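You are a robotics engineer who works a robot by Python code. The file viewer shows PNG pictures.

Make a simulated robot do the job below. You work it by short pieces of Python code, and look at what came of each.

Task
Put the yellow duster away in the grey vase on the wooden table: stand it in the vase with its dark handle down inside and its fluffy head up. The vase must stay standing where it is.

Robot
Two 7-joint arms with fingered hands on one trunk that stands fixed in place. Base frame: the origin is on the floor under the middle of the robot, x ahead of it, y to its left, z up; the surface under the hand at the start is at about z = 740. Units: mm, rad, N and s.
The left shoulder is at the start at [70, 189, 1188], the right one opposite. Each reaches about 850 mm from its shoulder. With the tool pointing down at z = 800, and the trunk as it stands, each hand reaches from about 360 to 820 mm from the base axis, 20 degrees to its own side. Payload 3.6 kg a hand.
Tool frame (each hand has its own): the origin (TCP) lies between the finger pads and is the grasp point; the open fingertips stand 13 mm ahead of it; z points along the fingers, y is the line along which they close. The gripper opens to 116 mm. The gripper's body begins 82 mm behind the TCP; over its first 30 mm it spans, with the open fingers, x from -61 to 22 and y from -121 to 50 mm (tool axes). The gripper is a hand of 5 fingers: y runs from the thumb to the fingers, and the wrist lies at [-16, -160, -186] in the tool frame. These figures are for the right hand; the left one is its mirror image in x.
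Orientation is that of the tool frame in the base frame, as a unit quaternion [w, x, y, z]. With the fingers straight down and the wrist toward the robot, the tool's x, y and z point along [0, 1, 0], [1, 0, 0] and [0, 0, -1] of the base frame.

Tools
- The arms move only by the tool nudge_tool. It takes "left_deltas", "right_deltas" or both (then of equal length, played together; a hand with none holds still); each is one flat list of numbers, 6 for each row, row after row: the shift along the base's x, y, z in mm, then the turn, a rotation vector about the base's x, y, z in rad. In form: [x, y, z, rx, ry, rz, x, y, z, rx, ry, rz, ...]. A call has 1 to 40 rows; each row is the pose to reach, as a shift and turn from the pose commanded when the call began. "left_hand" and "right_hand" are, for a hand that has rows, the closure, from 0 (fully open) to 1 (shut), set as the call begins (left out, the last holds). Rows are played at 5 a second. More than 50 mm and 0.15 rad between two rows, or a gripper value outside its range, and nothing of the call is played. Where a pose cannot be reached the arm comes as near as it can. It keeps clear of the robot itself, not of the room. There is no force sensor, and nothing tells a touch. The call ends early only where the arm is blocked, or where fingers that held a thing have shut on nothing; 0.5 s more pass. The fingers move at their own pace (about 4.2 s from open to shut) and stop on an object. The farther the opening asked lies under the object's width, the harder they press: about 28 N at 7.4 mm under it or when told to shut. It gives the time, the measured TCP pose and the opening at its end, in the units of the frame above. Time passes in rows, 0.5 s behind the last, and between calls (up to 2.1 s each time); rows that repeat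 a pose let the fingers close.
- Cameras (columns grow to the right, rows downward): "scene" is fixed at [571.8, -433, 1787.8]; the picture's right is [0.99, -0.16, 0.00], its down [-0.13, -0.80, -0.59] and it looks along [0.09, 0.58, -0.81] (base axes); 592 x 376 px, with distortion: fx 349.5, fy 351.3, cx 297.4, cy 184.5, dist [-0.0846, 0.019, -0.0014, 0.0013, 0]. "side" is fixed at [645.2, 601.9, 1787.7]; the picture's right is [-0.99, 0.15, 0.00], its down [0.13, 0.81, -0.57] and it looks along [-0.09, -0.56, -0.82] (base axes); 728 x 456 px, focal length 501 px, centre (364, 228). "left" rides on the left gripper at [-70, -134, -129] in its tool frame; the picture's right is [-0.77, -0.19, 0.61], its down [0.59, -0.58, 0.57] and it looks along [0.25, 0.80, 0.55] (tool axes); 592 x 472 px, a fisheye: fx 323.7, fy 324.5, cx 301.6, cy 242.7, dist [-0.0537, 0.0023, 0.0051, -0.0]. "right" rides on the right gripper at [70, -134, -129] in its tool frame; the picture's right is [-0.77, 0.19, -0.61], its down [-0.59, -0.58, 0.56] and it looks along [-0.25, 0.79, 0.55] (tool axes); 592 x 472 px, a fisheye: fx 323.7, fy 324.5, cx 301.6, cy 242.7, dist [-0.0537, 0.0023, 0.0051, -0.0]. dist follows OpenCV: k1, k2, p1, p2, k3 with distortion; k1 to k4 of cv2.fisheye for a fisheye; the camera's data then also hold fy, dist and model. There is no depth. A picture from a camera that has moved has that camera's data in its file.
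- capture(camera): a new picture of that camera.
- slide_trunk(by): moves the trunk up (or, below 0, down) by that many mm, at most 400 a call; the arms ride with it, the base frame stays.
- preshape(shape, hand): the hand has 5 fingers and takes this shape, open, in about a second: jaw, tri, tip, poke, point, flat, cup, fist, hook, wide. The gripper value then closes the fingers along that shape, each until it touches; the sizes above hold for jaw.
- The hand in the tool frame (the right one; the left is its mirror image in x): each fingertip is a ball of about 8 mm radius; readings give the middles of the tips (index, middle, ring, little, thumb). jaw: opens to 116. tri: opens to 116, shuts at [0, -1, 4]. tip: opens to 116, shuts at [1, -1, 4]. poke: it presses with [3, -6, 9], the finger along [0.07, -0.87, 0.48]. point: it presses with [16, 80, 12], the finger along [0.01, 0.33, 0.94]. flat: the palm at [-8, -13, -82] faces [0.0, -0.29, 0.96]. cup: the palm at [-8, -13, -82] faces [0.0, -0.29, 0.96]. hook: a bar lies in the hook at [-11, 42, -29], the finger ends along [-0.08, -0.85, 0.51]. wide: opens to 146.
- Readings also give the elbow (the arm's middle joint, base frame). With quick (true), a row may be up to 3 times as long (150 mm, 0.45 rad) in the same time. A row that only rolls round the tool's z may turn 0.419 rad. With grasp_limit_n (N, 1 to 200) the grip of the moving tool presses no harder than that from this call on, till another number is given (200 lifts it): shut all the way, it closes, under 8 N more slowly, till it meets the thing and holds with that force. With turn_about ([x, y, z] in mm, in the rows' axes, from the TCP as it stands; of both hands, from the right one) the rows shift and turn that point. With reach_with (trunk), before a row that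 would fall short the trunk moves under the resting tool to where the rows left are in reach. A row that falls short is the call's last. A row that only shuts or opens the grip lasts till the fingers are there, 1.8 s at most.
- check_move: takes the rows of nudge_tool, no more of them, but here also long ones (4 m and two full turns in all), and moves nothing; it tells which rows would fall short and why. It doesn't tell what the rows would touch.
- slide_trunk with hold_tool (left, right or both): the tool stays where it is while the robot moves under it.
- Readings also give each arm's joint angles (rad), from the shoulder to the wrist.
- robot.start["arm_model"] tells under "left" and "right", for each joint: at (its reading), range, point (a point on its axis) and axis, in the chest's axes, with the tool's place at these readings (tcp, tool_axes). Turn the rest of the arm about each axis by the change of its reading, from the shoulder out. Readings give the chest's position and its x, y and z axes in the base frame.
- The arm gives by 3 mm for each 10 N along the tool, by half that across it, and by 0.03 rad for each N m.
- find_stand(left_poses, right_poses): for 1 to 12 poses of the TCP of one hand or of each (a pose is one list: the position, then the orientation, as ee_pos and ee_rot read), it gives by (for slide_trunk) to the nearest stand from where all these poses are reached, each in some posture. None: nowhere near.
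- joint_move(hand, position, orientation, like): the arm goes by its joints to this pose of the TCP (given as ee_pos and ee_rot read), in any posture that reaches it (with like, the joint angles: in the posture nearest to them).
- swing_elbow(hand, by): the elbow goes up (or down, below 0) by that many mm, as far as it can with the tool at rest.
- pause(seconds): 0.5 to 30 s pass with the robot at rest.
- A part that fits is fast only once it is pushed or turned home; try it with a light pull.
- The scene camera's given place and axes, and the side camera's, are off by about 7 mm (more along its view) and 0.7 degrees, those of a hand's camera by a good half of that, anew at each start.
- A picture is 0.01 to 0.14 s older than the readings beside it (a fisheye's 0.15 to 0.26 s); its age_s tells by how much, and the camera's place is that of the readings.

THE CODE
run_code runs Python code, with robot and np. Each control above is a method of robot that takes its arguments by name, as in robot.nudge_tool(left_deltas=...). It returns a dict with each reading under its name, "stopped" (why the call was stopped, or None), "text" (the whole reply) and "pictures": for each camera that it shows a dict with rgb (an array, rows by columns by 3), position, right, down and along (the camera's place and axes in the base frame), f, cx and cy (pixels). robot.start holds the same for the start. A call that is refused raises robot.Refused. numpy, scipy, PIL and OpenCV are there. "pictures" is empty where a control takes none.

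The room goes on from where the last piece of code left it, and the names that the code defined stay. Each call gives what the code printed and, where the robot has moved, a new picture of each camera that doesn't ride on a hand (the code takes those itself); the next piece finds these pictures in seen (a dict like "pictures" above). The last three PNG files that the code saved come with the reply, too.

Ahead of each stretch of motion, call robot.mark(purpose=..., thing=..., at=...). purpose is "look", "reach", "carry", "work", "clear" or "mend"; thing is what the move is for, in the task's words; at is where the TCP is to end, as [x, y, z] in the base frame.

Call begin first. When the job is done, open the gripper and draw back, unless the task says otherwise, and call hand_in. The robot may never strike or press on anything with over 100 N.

Request:
begin()

```text
The code runs in /workdir/runs/start0.
clock: 0.0
left_ee_pos: [493.6, 249.1, 1244.9]
left_ee_rot: [0.001, 0.706, 0.708, -0.001]
left_grip_width: 115.6
left_shape: jaw
left_fingertips: [[-9.1, 65.6, 4.8], [9.1, 65.5, 4.8], [27.9, 65.9, 0.2], [44.5, 65.5, -19.8], [0.5, -67.0, 4.3]]
left_joint angles: [1.229, 1.164, -0.037, 2.03, 1.197, -2.007, 0.75]
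left_elbow: [271.9, 426.3, 1199.1]
right_ee_pos: [516.1, -123.9, 1246.0]
right_ee_rot: [0.0, 0.707, 0.707, 0.0]
right_grip_width: 115.8
right_shape: jaw
right_fingertips: [[9.2, 66.7, 5.0], [-10.4, 65.6, 5.1], [-27.7, 66.7, -0.4], [-44.6, 66.0, -20.2], [-0.1, -66.6, 3.9]]
right_joint angles: [1.545, 0.96, -0.435, 1.995, 1.112, -2.011, 1.03]
right_elbow: [331.1, -355.0, 1239.3]
trunk travel left (down, up): [-371.0, 391.0]
chest position: [30.3, 0.3, 1178.8]
chest axes: [[0.9951, 0.0004, -0.0993], [-0.0004, 1.0, -0.0001], [0.0993, 0.0001, 0.9951]]
at 0 s; pictures: scene, side
```

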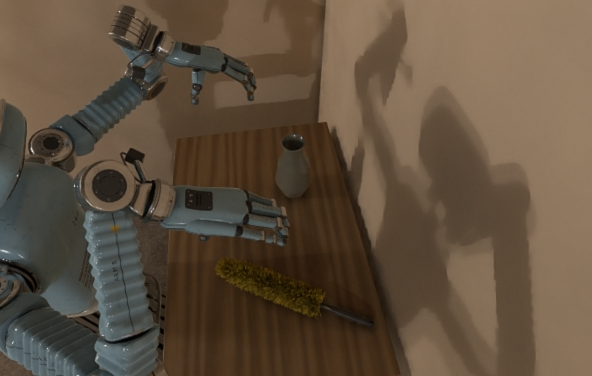

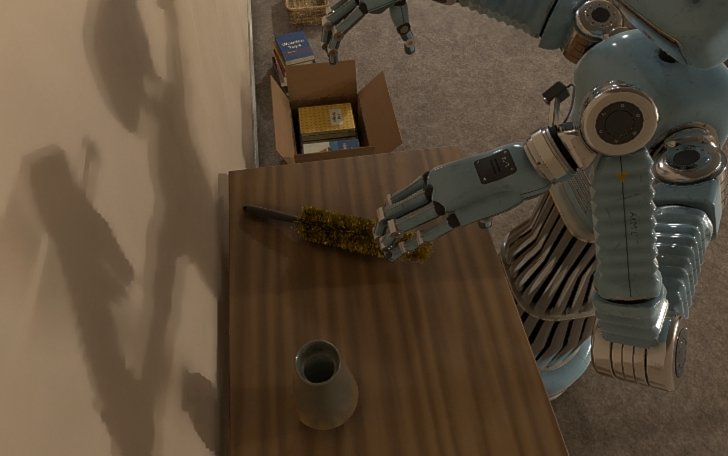

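```python
from PIL import Image
import cv2
S=robot.start
print(S.keys())
P=S['pictures']
for k,v in P.items():
    print(k,{a:b for a,b in v.items() if a!='rgb'})
def up(p,box,s,name):
    im=Image.fromarray(np.asarray(p['rgb']).astype('uint8')).crop(box)
    im=im.resize((im.width*s,im.height*s),Image.BICUBIC)
    a=np.asarray(im).astype(float)
    a=255*(a/255)**0.65
    Image.fromarray(a.astype('uint8')).save(name)
up(P['scene'],(190,110,410,350),5,'a.png')
up(P['side'],(220,170,460,450),4,'b.png')
print(S['arm_model'])
```

```text
dict_keys(['stopped', 'text', 'clock', 'left_ee_pos', 'left_ee_rot', 'left_grip_width', 'left_shape', 'left_fingertips', 'left_joint angles', 'left_elbow', 'right_ee_pos', 'right_ee_rot', 'right_grip_width', 'right_shape', 'right_fingertips', 'right_joint angles', 'right_elbow', 'trunk travel left (down, up)', 'chest position', 'chest axes', 'pictures', 'arm_model'])
scene {'position': array([ 571.8, -433. , 1787.8]), 'right': array([ 0.9871, -0.1599,  0.    ]), 'down': array([-0.1292, -0.7977, -0.589 ]), 'along': array([ 0.0942,  0.5814, -0.8081]), 'f': 349.5, 'cx': 297.4, 'cy': 184.5, 'fy': 351.3, 'dist': array([-0.0846,  0.019 , -0.0014,  0.0013,  0.    ]), 'model': 'radial', 'age_s': 0.052}
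right {'position': array([ 383.2,  -53.9, 1375.7]), 'right': array([ 0.1874, -0.7691,  0.6111]), 'down': array([-0.5763, -0.5899, -0.5656]), 'along': array([ 0.7955, -0.2462, -0.5537]), 'f': 323.7, 'cx': 301.6, 'cy': 242.7, 'fy': 324.5, 'dist': array([-0.0537,  0.0023,  0.0051, -0.    ]), 'model': 'fisheye', 'age_s': 0.18}
left {'position': array([ 359.5,  179. , 1373.5]), 'right': array([-0.1869, -0.7688, -0.6116]), 'down': array([-0.5771,  0.5897, -0.5649]), 'along': array([ 0.7949,  0.2475, -0.5539]), 'f': 323.7, 'cx': 301.6, 'cy': 242.7, 'fy': 324.5, 'dist': array([-0.0537,  0.0023,  0.0051, -0.    ]), 'model': 'fisheye', 'age_s': 0.165}
side {'position': array([ 645.2,  601.9, 1787.7]), 'right': array([-0.9882,  0.1529,  0.    ]), 'down': array([ 0.1258,  0.8132, -0.5683]), 'along': array([-0.0869, -0.5616, -0.8229]), 'f': 500.9, 'cx': 364.0, 'cy': 228.0, 'age_s': 0.051}
{'left': {'at': [1.22889, 1.16431, -0.03752, 2.03052, 1.19799, -2.00643, 0.75084], 'range': [[-1.15192, 2.96706], [-0.40143, 2.56563], [-2.56563, 2.56563], [0.03491, 2.51327], [-2.86234, 2.86234], [-2.00713, 2.00713], [-3.00197, 3.00197]], 'point': [[19.6, 124.5, 0.1], [38.5, 188.5, 12.9], [95.8, 262.6, 14.5], [239.9, 426.6, 44.0], [265.4, 386.4, 128.1], [275.7, 265.3, 281.6], [320.0, 265.3, 249.1]], 'axis': [[0.0001, -0.9553, -0.2956], [0.335, -0.2785, 0.9001], [-0.6116, -0.791, -0.0171], [0.7037, -0.534, -0.4687], [-0.0527, 0.6186, -0.7839], [-0.4035, -0.7313, -0.5499], [-0.8059, -0.0005, 0.592]], 'slides': [False, False, False, False, False, False, False], 'tcp': [453.6, 249.2, 112.1], 'tool_axes': [[-0.0005, 1.0, 0.0001], [0.9951, 0.0005, 0.0993], [0.0993, 0.0001, -0.9951]]}, 'right': {'at': [1.54409, 0.9608, -0.43476, 1.99474, 1.11247, -2.00992, 1.02922], 'range': [[-1.15192, 2.96706], [-0.40143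, 2.56563], [-2.56563, 2.56563], [0.03491, 2.51327], [-2.86234, 2.86234], [-2.00713, 2.00713], [-3.00197, 3.00197]], 'point': [[19.6, -124.7, 0.1], [39.7, -186.9, 18.8], [113.5, -242.4, 33.9], [294.1, -354.8, 91.3], [312.3, -292.1, 162.6], [299.1, -140.2, 285.5], [343.5, -140.1, 252.9]], 'axis': [[-0.0001, -0.9554, 0.2954], [-0.0264, -0.2953, -0.955], [0.7892, -0.5926, 0.1614], [-0.5454, -0.5553, 0.6279], [-0.0672, 0.7756, 0.6276], [0.5079, -0.5148, 0.6906], [0.8059, 0.0008, -0.5921]], 'slides': [False, False, False, False, False, False, False], 'tcp': [476.9, -123.8, 116.0], 'tool_axes': [[-0.0011, 1.0, -0.0002], [0.9951, 0.0011, 0.0992], [0.0992, -0.0001, -0.9951]]}}
at 0 s; pictures: a.png, b.png
```

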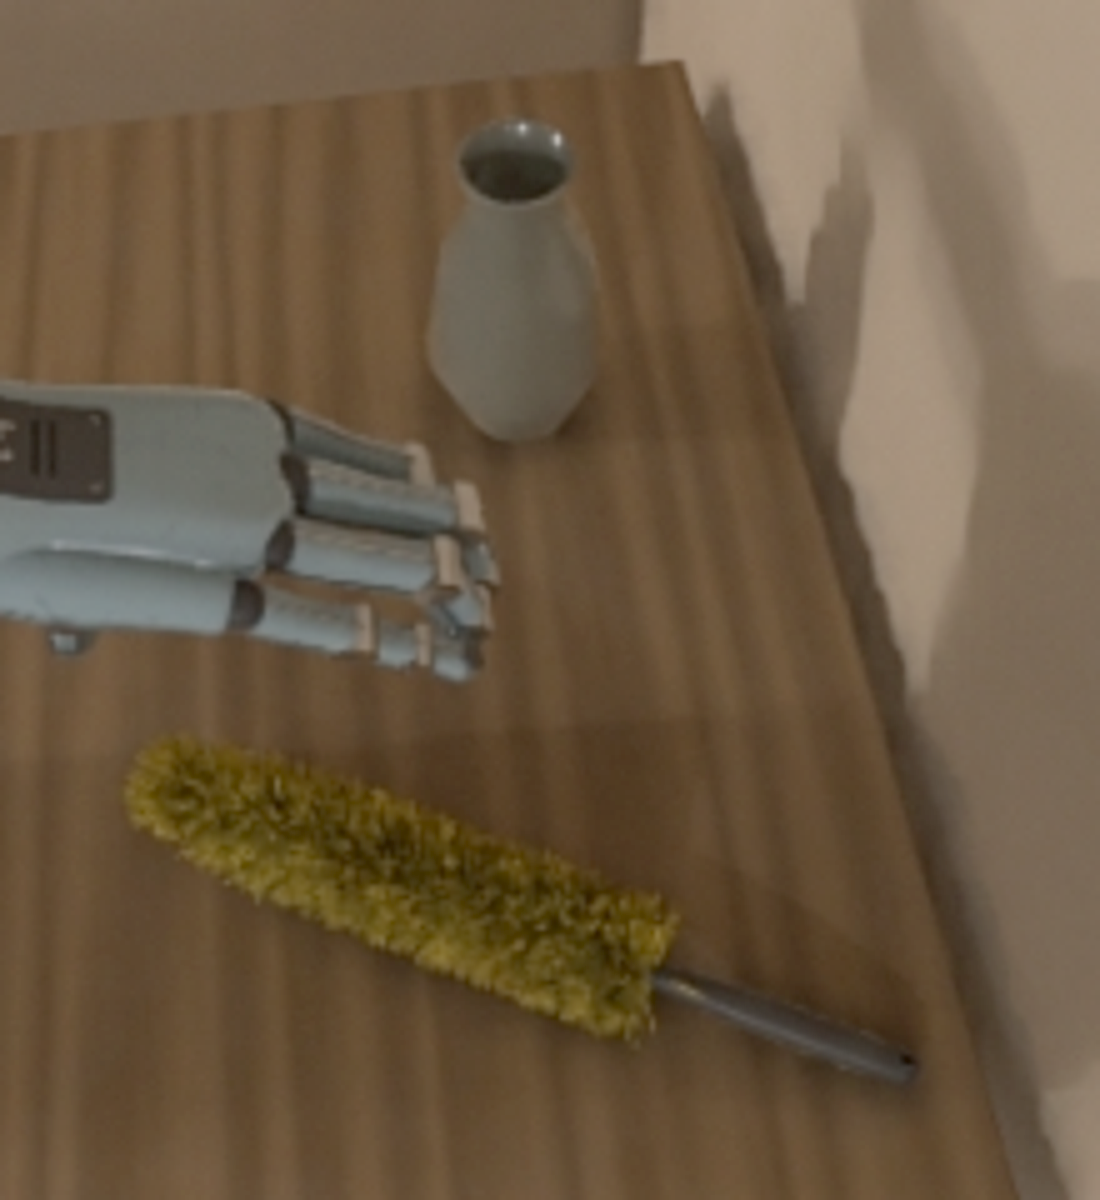

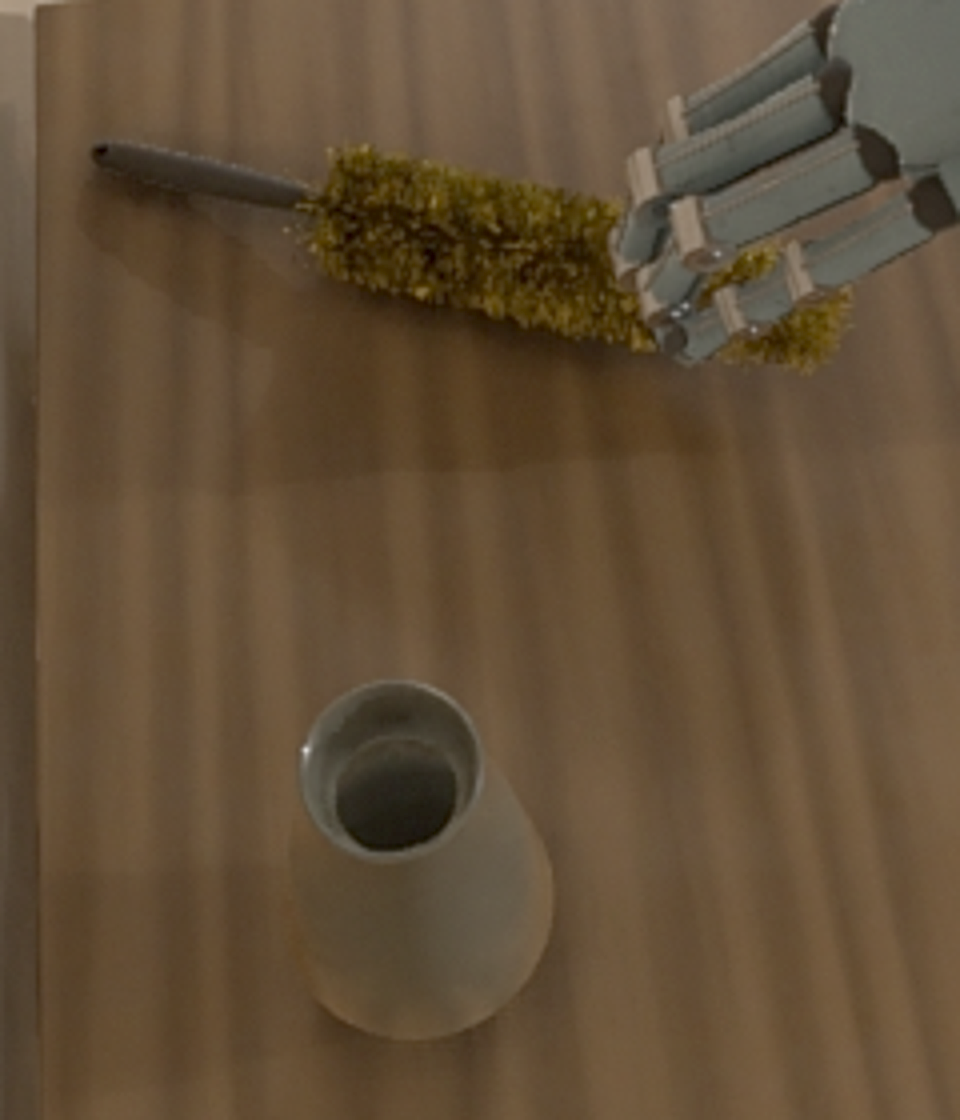

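```python
np.set_printoptions(precision=3,suppress=True)
def KK(p):
    return np.array([[p['f'],0,p['cx']],[0,p.get('fy',p['f']),p['cy']],[0,0,1.]])
def ray(p,u,v):
    K=KK(p); pt=np.array([[[u,v]]],float)
    m=p.get('model')
    if m=='fisheye': n=cv2.fisheye.undistortPoints(pt,K,np.array(p['dist'],float))[0,0]
    elif m: n=cv2.undistortPoints(pt,K,np.array(p['dist'],float))[0,0]
    else: n=np.array([(u-p['cx'])/p['f'],(v-p['cy'])/p['f']])
    d=n[0]*np.array(p['right'])+n[1]*np.array(p['down'])+np.array(p['along'])
    return np.array(p['position'],float),d/np.linalg.norm(d)
def proj(p,X):
    X=np.atleast_2d(np.array(X,float))-np.array(p['position'])
    c=np.stack([X@p['right'],X@p['down'],X@p['along']],1)
    K=KK(p);m=p.get('model')
    if m=='fisheye': return cv2.fisheye.projectPoints(c[None],np.zeros(3),np.zeros(3),K,np.array(p['dist'],float))[0][0]
    return cv2.projectPoints(c,np.zeros(3),np.zeros(3),K,np.array(p['dist'],float) if m else None)[0][:,0]
def tri(*rs):
    A=np.zeros((3,3));b=np.zeros(3)
    for o,d in rs:
        M=np.eye(3)-np.outer(d,d);A+=M;b+=M@o
    X=np.linalg.solve(A,b)
    return X,[np.linalg.norm(np.cross(X-o,d)) for o,d in rs]
def onz(r,z):
    o,d=r;return o+d*(z-o[2])/d[2]
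sc=lambda x,y:ray(P['scene'],190+x/5-.5,110+y/5-.5)
sd=lambda x,y:ray(P['side'],220+x/4-.5,170+y/4-.5)
print('mouth',tri(sc(516,163),sd(391,770)))
print('hole',tri(sc(906,1060),sd(102,151)))
print('neck',tri(sc(655,980),sd(310,197)))
print('tip',tri(sc(130,780),sd(850,325)))
for q in [(458,163),(574,163)]: print(onz(sc(*q),930))
for q in [(298,770),(484,770),(391,680),(391,862)]: print(onz(sd(*q),930))
print('table',onz(sc(683,62),740),onz(sc(1015,1190),740),onz(sd(36,6),740),onz(sd(42,1100),740))
for k in ['left','right']:
    up(P[k],(0,0,592,472),2,k+'.png')
```

```text
mouth (array([677.06 , 307.112, 985.586]), [np.float64(0.2142615690069476), np.float64(0.214261569007013)])
hole (array([ 824.346, -206.349,  763.722]), [np.float64(3.553325822899211), np.float64(3.553325822899449)])
neck (array([ 692.674, -140.887,  775.962]), [np.float64(6.031622533780686), np.float64(6.03162253378083)])
tip (array([395.358,  17.842, 804.021]), [np.float64(0.24935202207302162), np.float64(0.24935202207299403)])
[645.943 364.627 930.   ]
[722.29  352.201 930.   ]
[719.85  280.419 930.   ]
[639.144 292.906 930.   ]
[675.314 245.186 930.   ]
[683.552 326.874 930.   ]
table [867.679 626.425 740.   ] [ 867.935 -281.825  740.   ] [ 874.72  -359.121  740.   ] [872.515 355.773 740.   ]
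at 0 s; pictures: left.png, right.png
```

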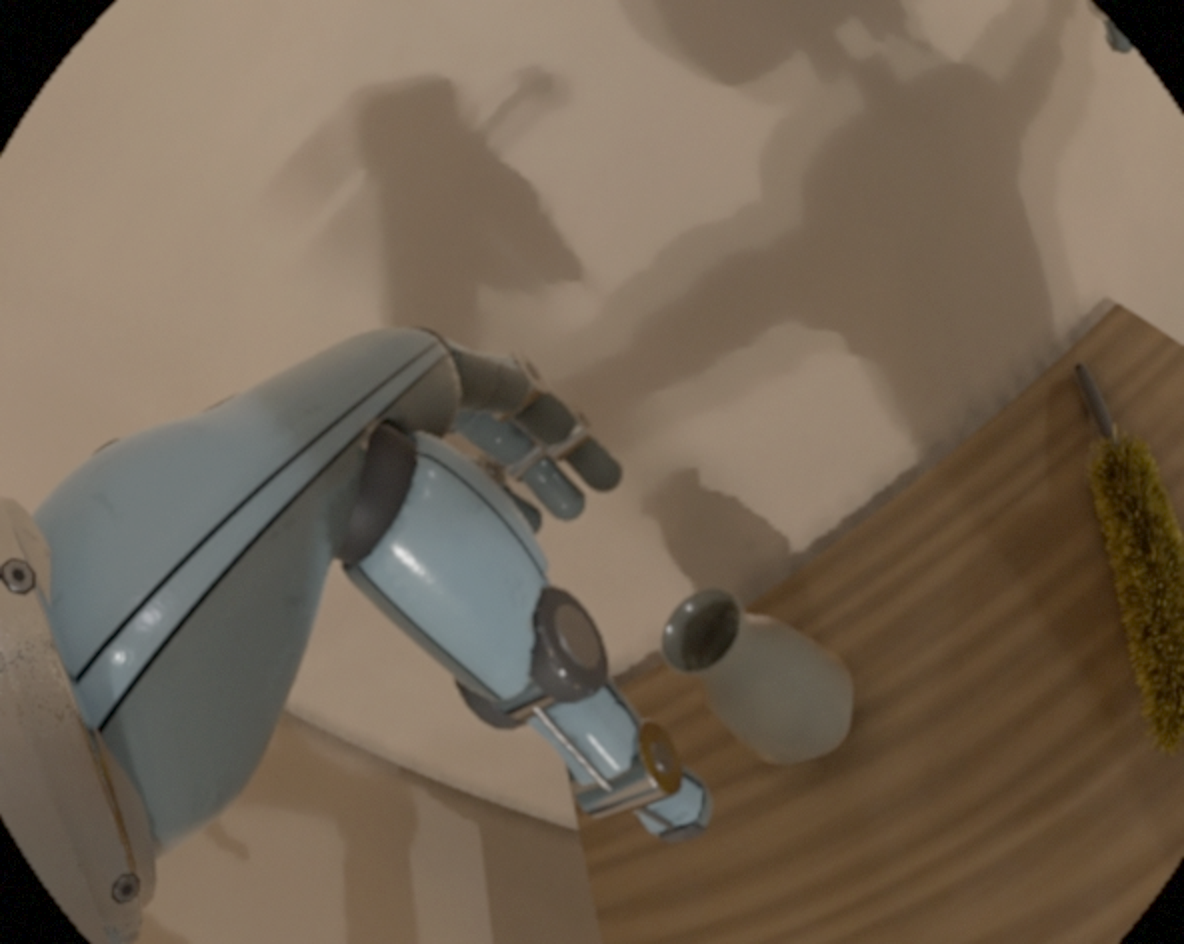

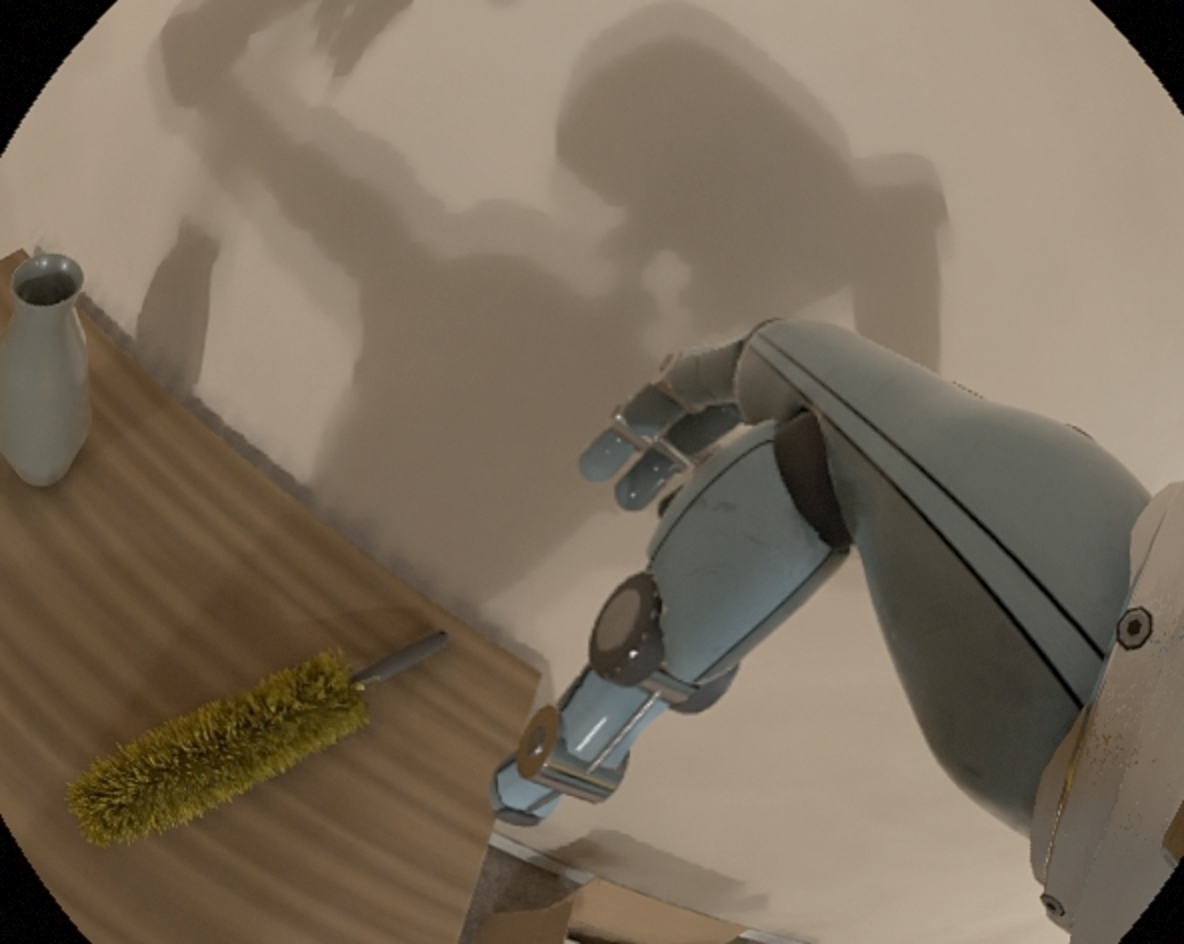

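```python
up(P['right'],(20,295,280,440),5,'a.png')
up(P['left'],(500,140,592,390),5,'b.png')
up(P['right'],(0,110,80,260),7,'c.png')
rr=lambda x,y:ray(P['right'],x/2-.5,y/2-.5)
ll=lambda x,y:ray(P['left'],x/2-.5,y/2-.5)
print('mouth',tri(sc(516,163),sd(391,770),rr(47,280),ll(701,630)))
print('hole',tri(sc(906,1060),sd(102,151),rr(441,636),ll(1079,368)))
print('neck',tri(sc(655,980),sd(310,197),rr(356,680),ll(1114,440)))
print('tip',tri(sc(130,780),sd(850,325),rr(76,818),ll(1170,750)))
print('corner',tri(sd(36,6),rr(540,673),ll(1117,304)))
print('corner2',tri(sc(683,62),rr(22,250)))
```

```text
mouth (array([674.502, 310.841, 991.422]), [np.float64(7.037864660634153), np.float64(2.9325042600664495), np.float64(10.299683808332677), np.float64(2.672125306552497)])
hole (array([ 822.609, -201.178,  761.272]), [np.float64(4.596315894670206), np.float64(8.017329719056889), np.float64(13.144545915171877), np.float64(5.859276556914239)])
neck (array([ 692.926, -135.109,  784.187]), [np.float64(10.34615191432935), np.float64(5.335557690393345), np.float64(13.253213644658048), np.float64(6.343247746006978)])
tip (array([398.598,  27.073, 807.443]), [np.float64(10.409133269910475), np.float64(6.310364264268392), np.float64(8.813438387996209), np.float64(6.707504543403329)])
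corner (array([ 863.29 , -335.569,  755.576]), [np.float64(9.71944547871348), np.float64(9.879040645435971), np.float64(8.565191376084911)])
corner2 (array([869.076, 647.936, 735.979]), [np.float64(12.45574844655041), np.float64(12.455748446550245)])
at 0 s; pictures: a.png, b.png, c.png
```

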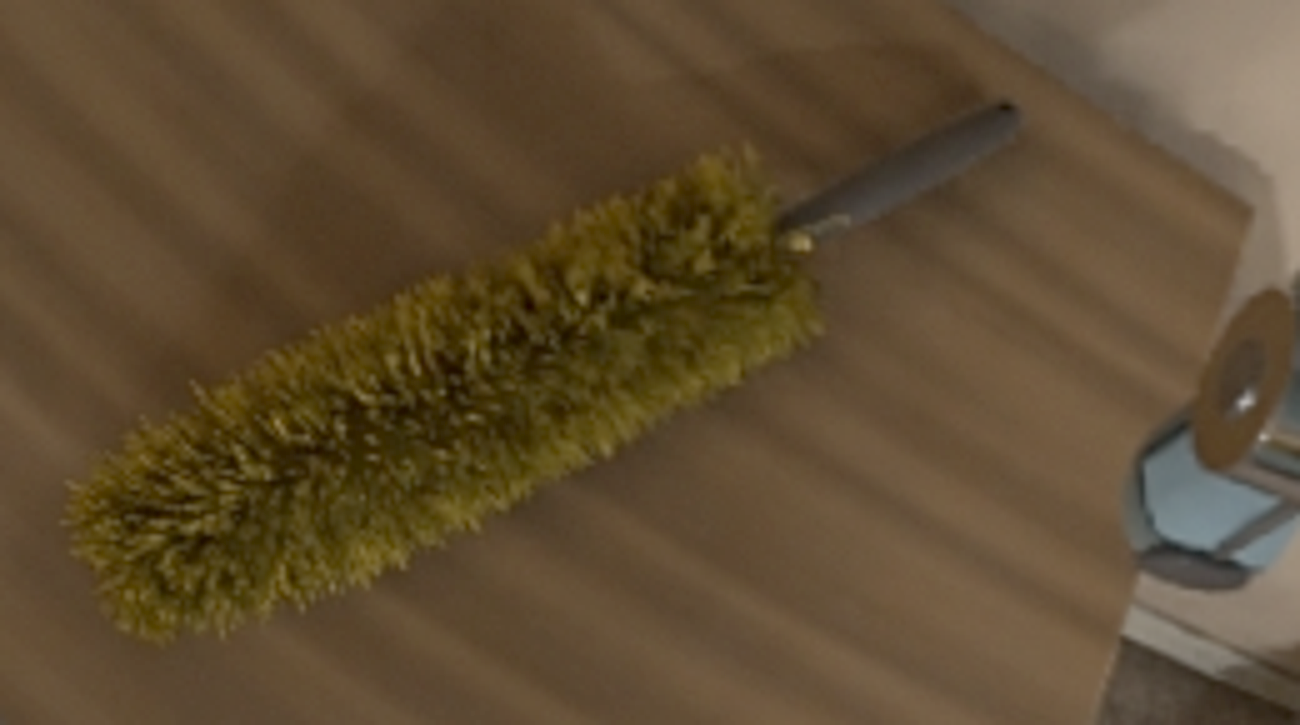

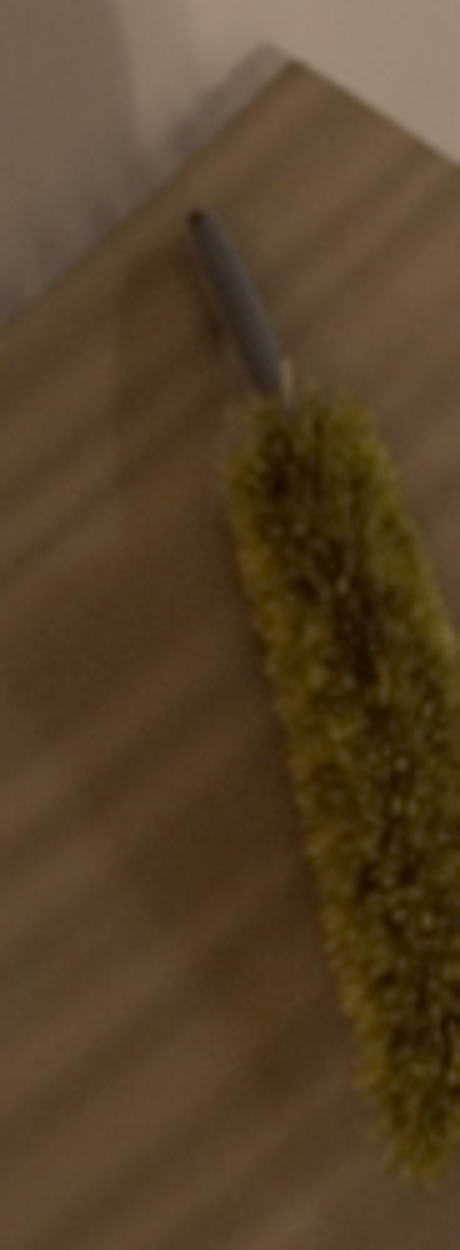

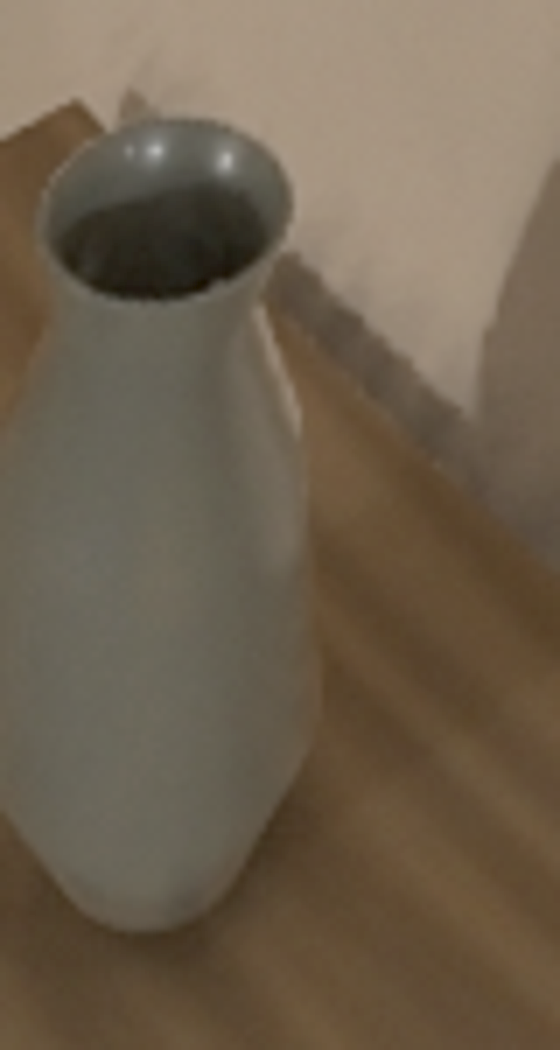

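```python
from scipy.spatial.transform import Rotation as Rot
from PIL import ImageDraw
def RM(q): return Rot.from_quat([q[1],q[2],q[3],q[0]]).as_matrix()
def QQ(R):
    q=Rot.from_matrix(R).as_quat();return [q[3],q[0],q[1],q[2]]
def tips(S,h): return np.array(S[h+'_ee_pos'])+np.array(S[h+'_fingertips'])@RM(S[h+'_ee_rot']).T
def crop(p,box,s,pts=None,g=0.65,rad=None,lines=None):
    im=Image.fromarray(np.asarray(p['rgb']).astype('uint8')).crop(box)
    im=im.resize((im.width*s,im.height*s),Image.BICUBIC)
    im=Image.fromarray((255*(np.asarray(im)/255.)**g).astype('uint8'))
    d=ImageDraw.Draw(im)
    if pts is not None:
        for X,(u,v) in zip(np.atleast_2d(pts),proj(p,pts)):
            x=(u+.5-box[0])*s;y=(v+.5-box[1])*s
            d.ellipse([x-2,y-2,x+2,y+2],fill='red')
            if rad:
                r=rad*p['f']/np.linalg.norm(X-p['position'])*s
                d.ellipse([x-r,y-r,x+r,y+r],outline='red')
    for L in (lines or []):
        uv=(proj(p,L)+.5-np.array(box[:2]))*s
        d.line([tuple(a) for a in uv],fill='cyan')
    return im
def sheet(ims,name,cols=2):
    w=max(i.width for i in ims);h=max(i.height for i in ims)
    o=Image.new('RGB',(w*cols,h*((len(ims)+cols-1)//cols)))
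    for k,i in enumerate(ims): o.paste(i,((k%cols)*w,(k//cols)*h))
    o.save(name)
T=np.vstack([tips(S,'left'),tips(S,'right')])
sheet([crop(P['scene'],(180,50,280,120),7,T,rad=8),crop(P['scene'],(195,190,295,260),7,T,rad=8),crop(P['side'],(318,0,418,70),7,T,rad=8),crop(P['side'],(360,200,460,270),7,T,rad=8)],'a.png')
sheet([crop(P['right'],(230,190,370,430),4,T[5:],rad=8),crop(P['left'],(230,190,370,430),4,T[:5],rad=8)],'b.png')
```

```text
at 0 s; pictures: a.png, b.png
```

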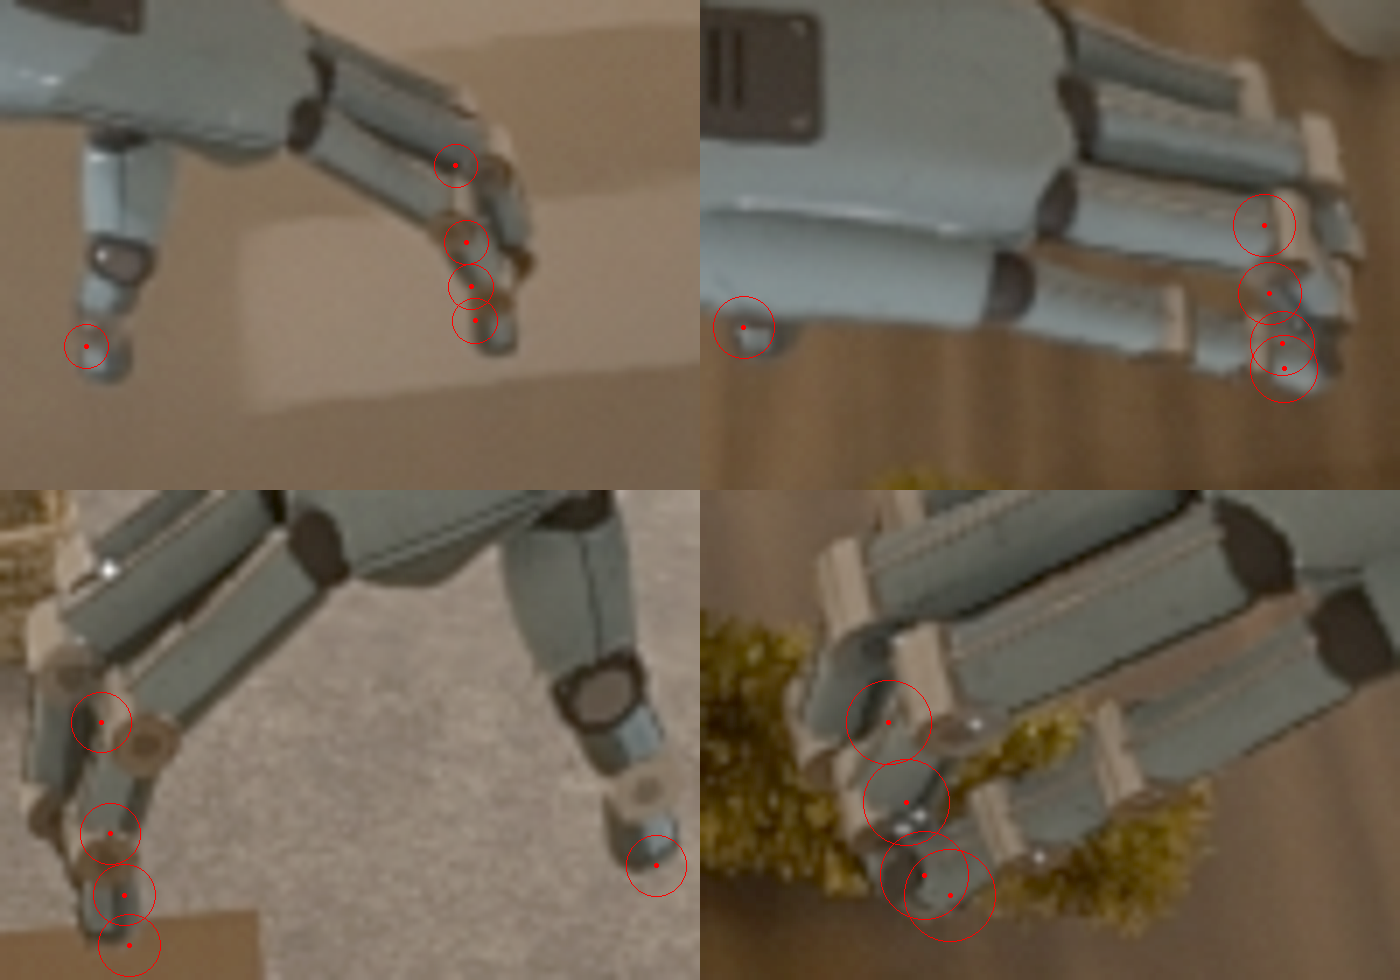

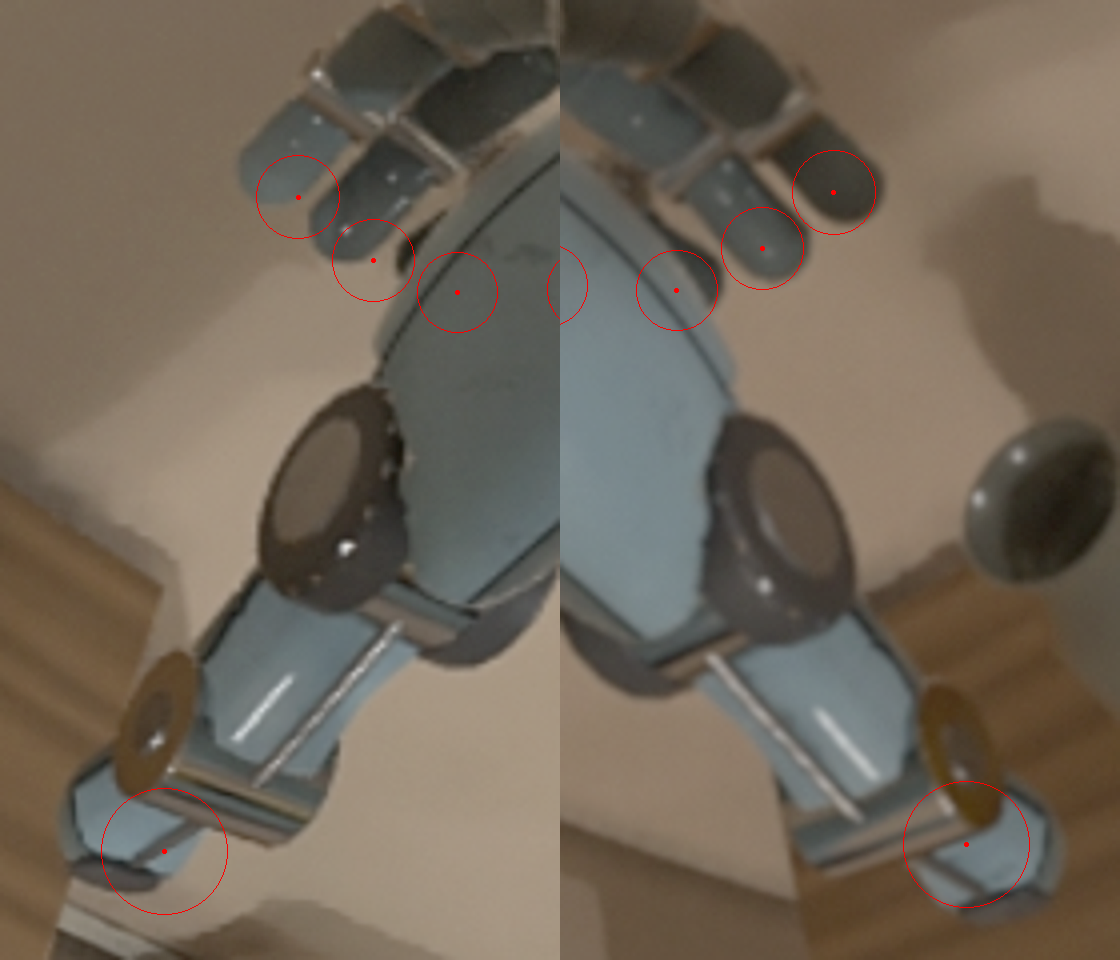

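```python
from scipy.optimize import least_squares
def c2p(b,s,x,y): return (b[0]+x/s-.5,b[1]+y/s-.5)
CAM=['scene','side','left','right']
def corr(p,x):
    A=np.array([p['right'],p['down'],p['along']]).T
    q=dict(p);A2=A@Rot.from_rotvec(x[3:]).as_matrix()
    q['position']=np.array(p['position'])+A@x[:3]
    q['right'],q['down'],q['along']=A2.T
    return q
known=[('scene',P['scene'],T[4],c2p((180,50),7,105,360),.7),('scene',P['scene'],T[0],c2p((180,50),7,495,335),.6),
('scene',P['scene'],T[9],c2p((195,190),7,65,333),1),('scene',P['scene'],T[8],c2p((195,190),7,610,368),1.2),
('side',P['side'],T[5],c2p((318,0),7,108,425),.7),('side',P['side'],T[9],c2p((318,0),7,640,352),.8),
('right',P['right'],T[5],c2p((230,190),4,277,168),2),('right',P['right'],T[6],c2p((230,190),4,348,225),2),('right',P['right'],T[9],c2p((230,190),4,125,825),6),
('left',P['left'],T[0],c2p((230,190),4,287,185),2),('left',P['left'],T[1],c2p((230,190),4,210,245),2),('left',P['left'],T[4],c2p((230,190),4,438,858),6)]
a=lambda x,y:('scene',P['scene'],c2p((190,110),5,x,y))
b=lambda x,y:('side',P['side'],c2p((220,170),4,x,y))
free={'mouth':([675,310,990],[a(516,163),b(391,770),('right',P['right'],c2p((0,110),7,167,211)),('left',P['left'],c2p((230,190),4,483,501))],None),
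'hole':([823,-201,761],[a(906,1060),b(102,151),('right',P['right'],c2p((20,295),5,1005,107)),('left',P['left'],c2p((500,140),5,196,214))],None),
'c1':([865,-340,740],[b(36,6),('right',P['right'],c2p((20,295),5,1254,210)),('left',P['left'],c2p((500,140),5,293,58))],740),
'c2':([865,640,740],[a(683,61),('right',P['right'],c2p((0,110),7,78,98))],740)}
def BA():
    names=list(free)
    def res(x):
        r=[];cx={c:x[6*i:6*i+6] for i,c in enumerate(CAM)}
        for c in CAM:
            k=1 if c in('scene','side') else .6
            r+=list(cx[c]/(k*np.array([5,5,8,.009,.009,.009])))
        for c,p,X,uv,s in known: r+=list((proj(corr(p,cx[c]),X)[0]-uv)/s)
        for i,n in enumerate(names):
            X=x[24+3*i:27+3*i]
            for c,p,uv in free[n][1]: r+=list((proj(corr(p,cx[c]),X)[0]-uv)/.6)
            if free[n][2]: r.append((X[2]-free[n][2])/5)
        return np.array(r)
    x0=np.concatenate([np.zeros(24)]+[np.array(free[n][0],float) for n in names])
    o=least_squares(res,x0,x_scale=np.array(([1]*3+[.002]*3)*4+[1]*(3*len(names))))
    C=np.sqrt(np.diag(np.linalg.inv(o.jac.T@o.jac)))
    print('cost',o.cost,len(o.fun)-len(x0),np.abs(o.fun).max())
    for i,n in enumerate(names): print(n,o.x[24+3*i:27+3*i],C[24+3*i:27+3*i])
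    return {c:o.x[6*i:6*i+6] for i,c in enumerate(CAM)},{n:o.x[24+3*i:27+3*i] for i,n in enumerate(names)}
CX,PT=BA();print(CX)
Q={c:corr(P[c],CX[c]) for c in CAM}
# head masks and edges
def ymask(p):
    a=cv2.GaussianBlur(np.asarray(p['rgb']).astype('float32'),(0,0),.7)
    m=((a[...,2]/(a[...,1]+1)<.42)&(a[...,1]/(a[...,0]+1)>.66)&(a[...,1]>12)).astype('uint8')
    m=cv2.morphologyEx(m,cv2.MORPH_CLOSE,np.ones((3,3),'uint8'))
    n,l,st,_=cv2.connectedComponentsWithStats(m)
    return l==(1+np.argmax(st[1:,4]))
def R_(c,bx,s,x,y): return ray(Q[c],*c2p(bx,s,x,y))
E=[R_('scene',(190,110),5,*q) for q in [(230,745),(320,775),(420,810),(540,855),(640,892),(200,868),(300,915),(400,955),(500,995),(600,1038)]]
E+=[R_('side',(220,170),4,*q) for q in [(370,150),(470,172),(580,195),(350,286),(450,310),(560,335),(640,350),(760,367)]]
E+=[R_('right',(20,295),5,*q) for q in [(150,425),(300,340),(430,285),(570,220),(700,160),(250,620),(380,575),(520,500),(650,425),(790,345)]]
E+=[R_('left',(500,140),5,*q) for q in [(226,480),(262,650),(305,850),(355,1030),(385,450),(445,610)]]
def rf(x):
    A=np.array([690,x[0],x[1]]);B=np.array([420,x[2],x[3]]);u=(B-A)/np.linalg.norm(B-A);r=[]
    for o,d in E:
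        n=np.cross(u,d);n/=np.linalg.norm(n)
        t=np.linalg.lstsq(np.array([u,-d]).T,o-A,rcond=None)[0][0]
        r.append(abs((o-A)@n)-(x[4]+x[5]*t/300+x[6]*(t/300)**2))
    return r
o=least_squares(rf,[-138,780,10,790,40,0,0]);print(o.x,np.round(o.fun,1))
print('neck',tri(R_('scene',(190,110),5,655,980),R_('side',(220,170),4,310,197),R_('right',(20,295),5,790,235),R_('left',(500,140),5,280,400)))
```

```text
cost 8.236452675485578 40 1.372323181832413
mouth [672.44  312.601 989.729] [1.996 1.701 2.472]
hole [ 819.834 -199.092  761.572] [2.732 2.256 3.577]
c1 [ 865.499 -345.277  741.185] [3.151 3.332 3.831]
c2 [866.102 644.362 740.734] [4.024 6.281 4.58 ]
{'scene': array([-4.763,  2.832, -3.242,  0.008, -0.   , -0.003]), 'side': array([ 0.551,  0.553,  4.946, -0.005,  0.005, -0.001]), 'left': array([-1.713,  0.457,  2.562, -0.003, -0.001,  0.003]), 'right': array([ 3.185,  3.961, -0.307, -0.007,  0.005, -0.004])}
[-132.501  765.245   12.683  802.776   40.139   13.691  -19.037] [ 0.6 -0.2 -0.5 -0.6  1.3  0.4  0.2 -1.6 -1.6  2.   0.2 -1.5 -0.6  1.5
  0.7  1.1  0.8 -0.8  0.1  1.8 -0.8 -0.3  2.  -0.6  2.4 -0.1 -1.8 -0.5
 -4.6 -0.6  1.6 -2.8  1.8  0.9]
neck (array([ 690.   , -134.185,  779.51 ]), [np.float64(6.466163687149257), np.float64(3.942762969715801), np.float64(1.5682848942384051), np.float64(6.721399012971476)])
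at 0 s; pictures: none, as the robot has not moved
```

```python
neck=np.array([690,-132.5,768.]);tipa=np.array([420,12.7,802.])
u=(tipa-neck)/np.linalg.norm(tipa-neck)
yg=np.cross([0,0,-1],u);yg/=np.linalg.norm(yg)
Rg=np.array([u,yg,np.cross(u,yg)]).T
G=neck+110*u+3*Rg[:,2]
M=PT['mouth']
def Rfin(az):
    y=np.array([np.cos(az),np.sin(az),0]);x=np.array([0,0,1.]);return np.array([x,y,np.cross(x,y)]).T
cur={h:(np.array(S[h+'_ee_pos'],float),RM(S[h+'_ee_rot'])) for h in('left','right')}
def rows(h,poses):
    p0,R0=cur[h];o=[]
    for p,R in poses: o+=list(np.array(p)-p0)+list(Rot.from_matrix(R@R0.T).as_rotvec())
    return [float(v) for v in o]
def sl(R0,R1,t): return Rot.from_rotvec(t*Rot.from_matrix(R1@R0.T).as_rotvec()).as_matrix()@R0
print(G,Rg)
for az in (-.3,0,.2):
    Rf=Rfin(az)
    ps=[(G-100*Rg[:,2],Rg),(G,Rg),(G+[0,0,100],Rg),([610,30,1150],sl(Rg,Rf,.6)),([650,220,1285],Rf),([M[0],M[1],1285],Rf),([M[0],M[1],1065],Rf),(np.array([M[0],M[1],1080])-140*Rf[:,2],Rf)]
    print(az,robot.check_move(right_deltas=rows('right',ps))['text'])
print(robot.check_move(left_deltas=rows('left',[([420,450,1080],cur['left'][1])]))['text'])
```

```text
[593.42  -80.561 777.144] [[-0.875  0.474 -0.097]
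 [ 0.471  0.881  0.052]
 [ 0.11   0.    -0.994]]
-0.3 every row is in reach
right fingertips at the last pose, as now bent (base frame): [[696.0, 164.0, 1090.0], [696.0, 164.0, 1071.0], [694.0, 160.0, 1053.0], [688.0, 140.0, 1037.0], [568.0, 203.0, 1081.0]]
0 every row is in reach
right fingertips at the last pose, as now bent (base frame): [[738.0, 178.0, 1090.0], [738.0, 178.0, 1071.0], [739.0, 173.0, 1053.0], [739.0, 153.0, 1037.0], [605.0, 177.0, 1081.0]]
0.2 every row is in reach
right fingertips at the last pose, as now bent (base frame): [[764.0, 194.0, 1090.0], [764.0, 194.0, 1071.0], [765.0, 189.0, 1053.0], [769.0, 169.0, 1037.0], [634.0, 166.0, 1081.0]]
every row is in reach
left fingertips at the last pose, as now bent (base frame): [[485.0, 441.0, 1075.0], [485.0, 460.0, 1075.0], [485.0, 478.0, 1080.0], [485.0, 494.0, 1100.0], [352.0, 450.0, 1076.0]]
at 0 s; pictures: scene, side
```

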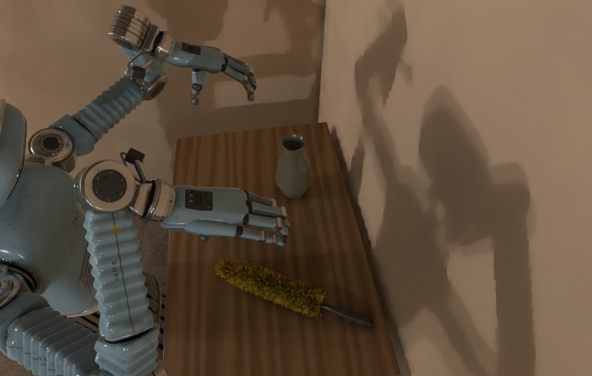

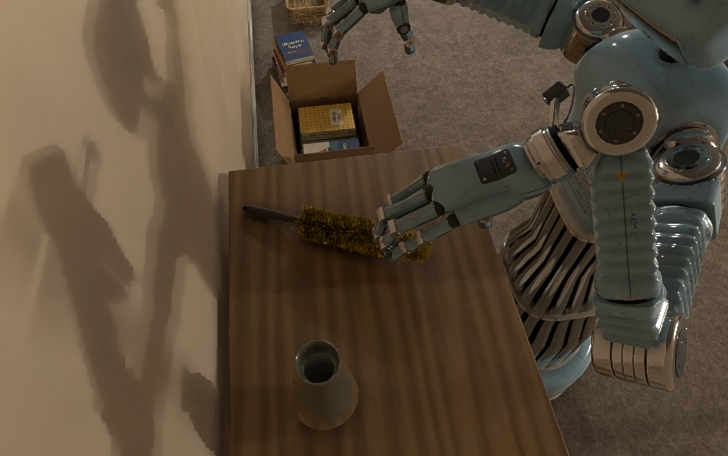

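```python
def ease(t): return .5*t+.5*(3*t*t-2*t**3)
def seg(h,p,R,n):
    p0,R0=cur[h];return [(p0+(np.array(p)-p0)*ease(i/n),sl(R0,R,ease(i/n))) for i in range(1,n+1)]
def go(right=None,left=None,**k):
    if right: k['right_deltas']=rows('right',right)
    if left: k['left_deltas']=rows('left',left)
    r=robot.nudge_tool(**k)
    if right: cur['right']=(np.array(right[-1][0],float),right[-1][1])
    if left: cur['left']=(np.array(left[-1][0],float),left[-1][1])
    print(r['text']);return r
def cap(c): 
    p=robot.capture(camera=c)['pictures'][c];q=corr(p,CX[c]);q['raw']=p;return q
pre=G-85*Rg[:,2]
robot.mark(purpose='reach',thing='yellow duster',at=[float(v) for v in G])
r=go(right=seg('right',pre,Rg,13),left=seg('left',[420,450,1080],cur['left'][1],13))
C1={c:cap(c) for c in CAM}
ax=[np.array([neck+t*u for t in np.linspace(-146,335,30)])]
crop(C1['right'],(0,0,592,472),2,np.array([G,neck,PT['hole']]),lines=ax).save('a.png')
crop(C1['left'],(0,0,592,472),2,np.array([G,neck,M]),lines=ax).save('b.png')
```

```text
clock: 3.1
left_ee_pos: [418.0, 450.2, 1080.4]
left_ee_rot: [0.001, 0.707, 0.708, -0.001]
left_grip_width: 115.6
left_shape: jaw
left_fingertips: [[-9.1, 65.6, 4.8], [9.1, 65.5, 4.8], [27.9, 65.9, 0.2], [44.5, 65.5, -19.8], [0.5, -67.0, 4.3]]
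left_joint angles: [0.054, 1.084, 0.831, 2.075, 1.241, -1.62, 0.136]
left_elbow: [71.2, 475.6, 1050.5]
right_ee_pos: [602.3, -83.6, 863.1]
right_ee_rot: [-0.056, 0.241, 0.969, 0.014]
right_grip_width: 115.8
right_shape: jaw
right_fingertips: [[9.2, 66.7, 5.0], [-10.4, 65.6, 5.1], [-27.7, 66.7, -0.4], [-44.6, 66.0, -20.2], [-0.1, -66.6, 3.9]]
right_joint angles: [0.873, 0.724, -0.578, 1.286, 1.581, -1.065, -0.705]
right_elbow: [290.8, -352.3, 1033.4]
left joints allow a turn about the tool's z of: [1.396, -1.047]
right joints allow a turn about the tool's z of: [2.443, -0.524]
trunk travel left (down, up): [-371.0, 391.0]
chest position: [30.1, 0.3, 1179.1]
chest axes: [[0.9951, 0.0001, -0.099], [-0.0001, 1.0, -0.0001], [0.099, 0.0001, 0.9951]]
at 3 s; pictures: scene, side, a.png, b.png
```

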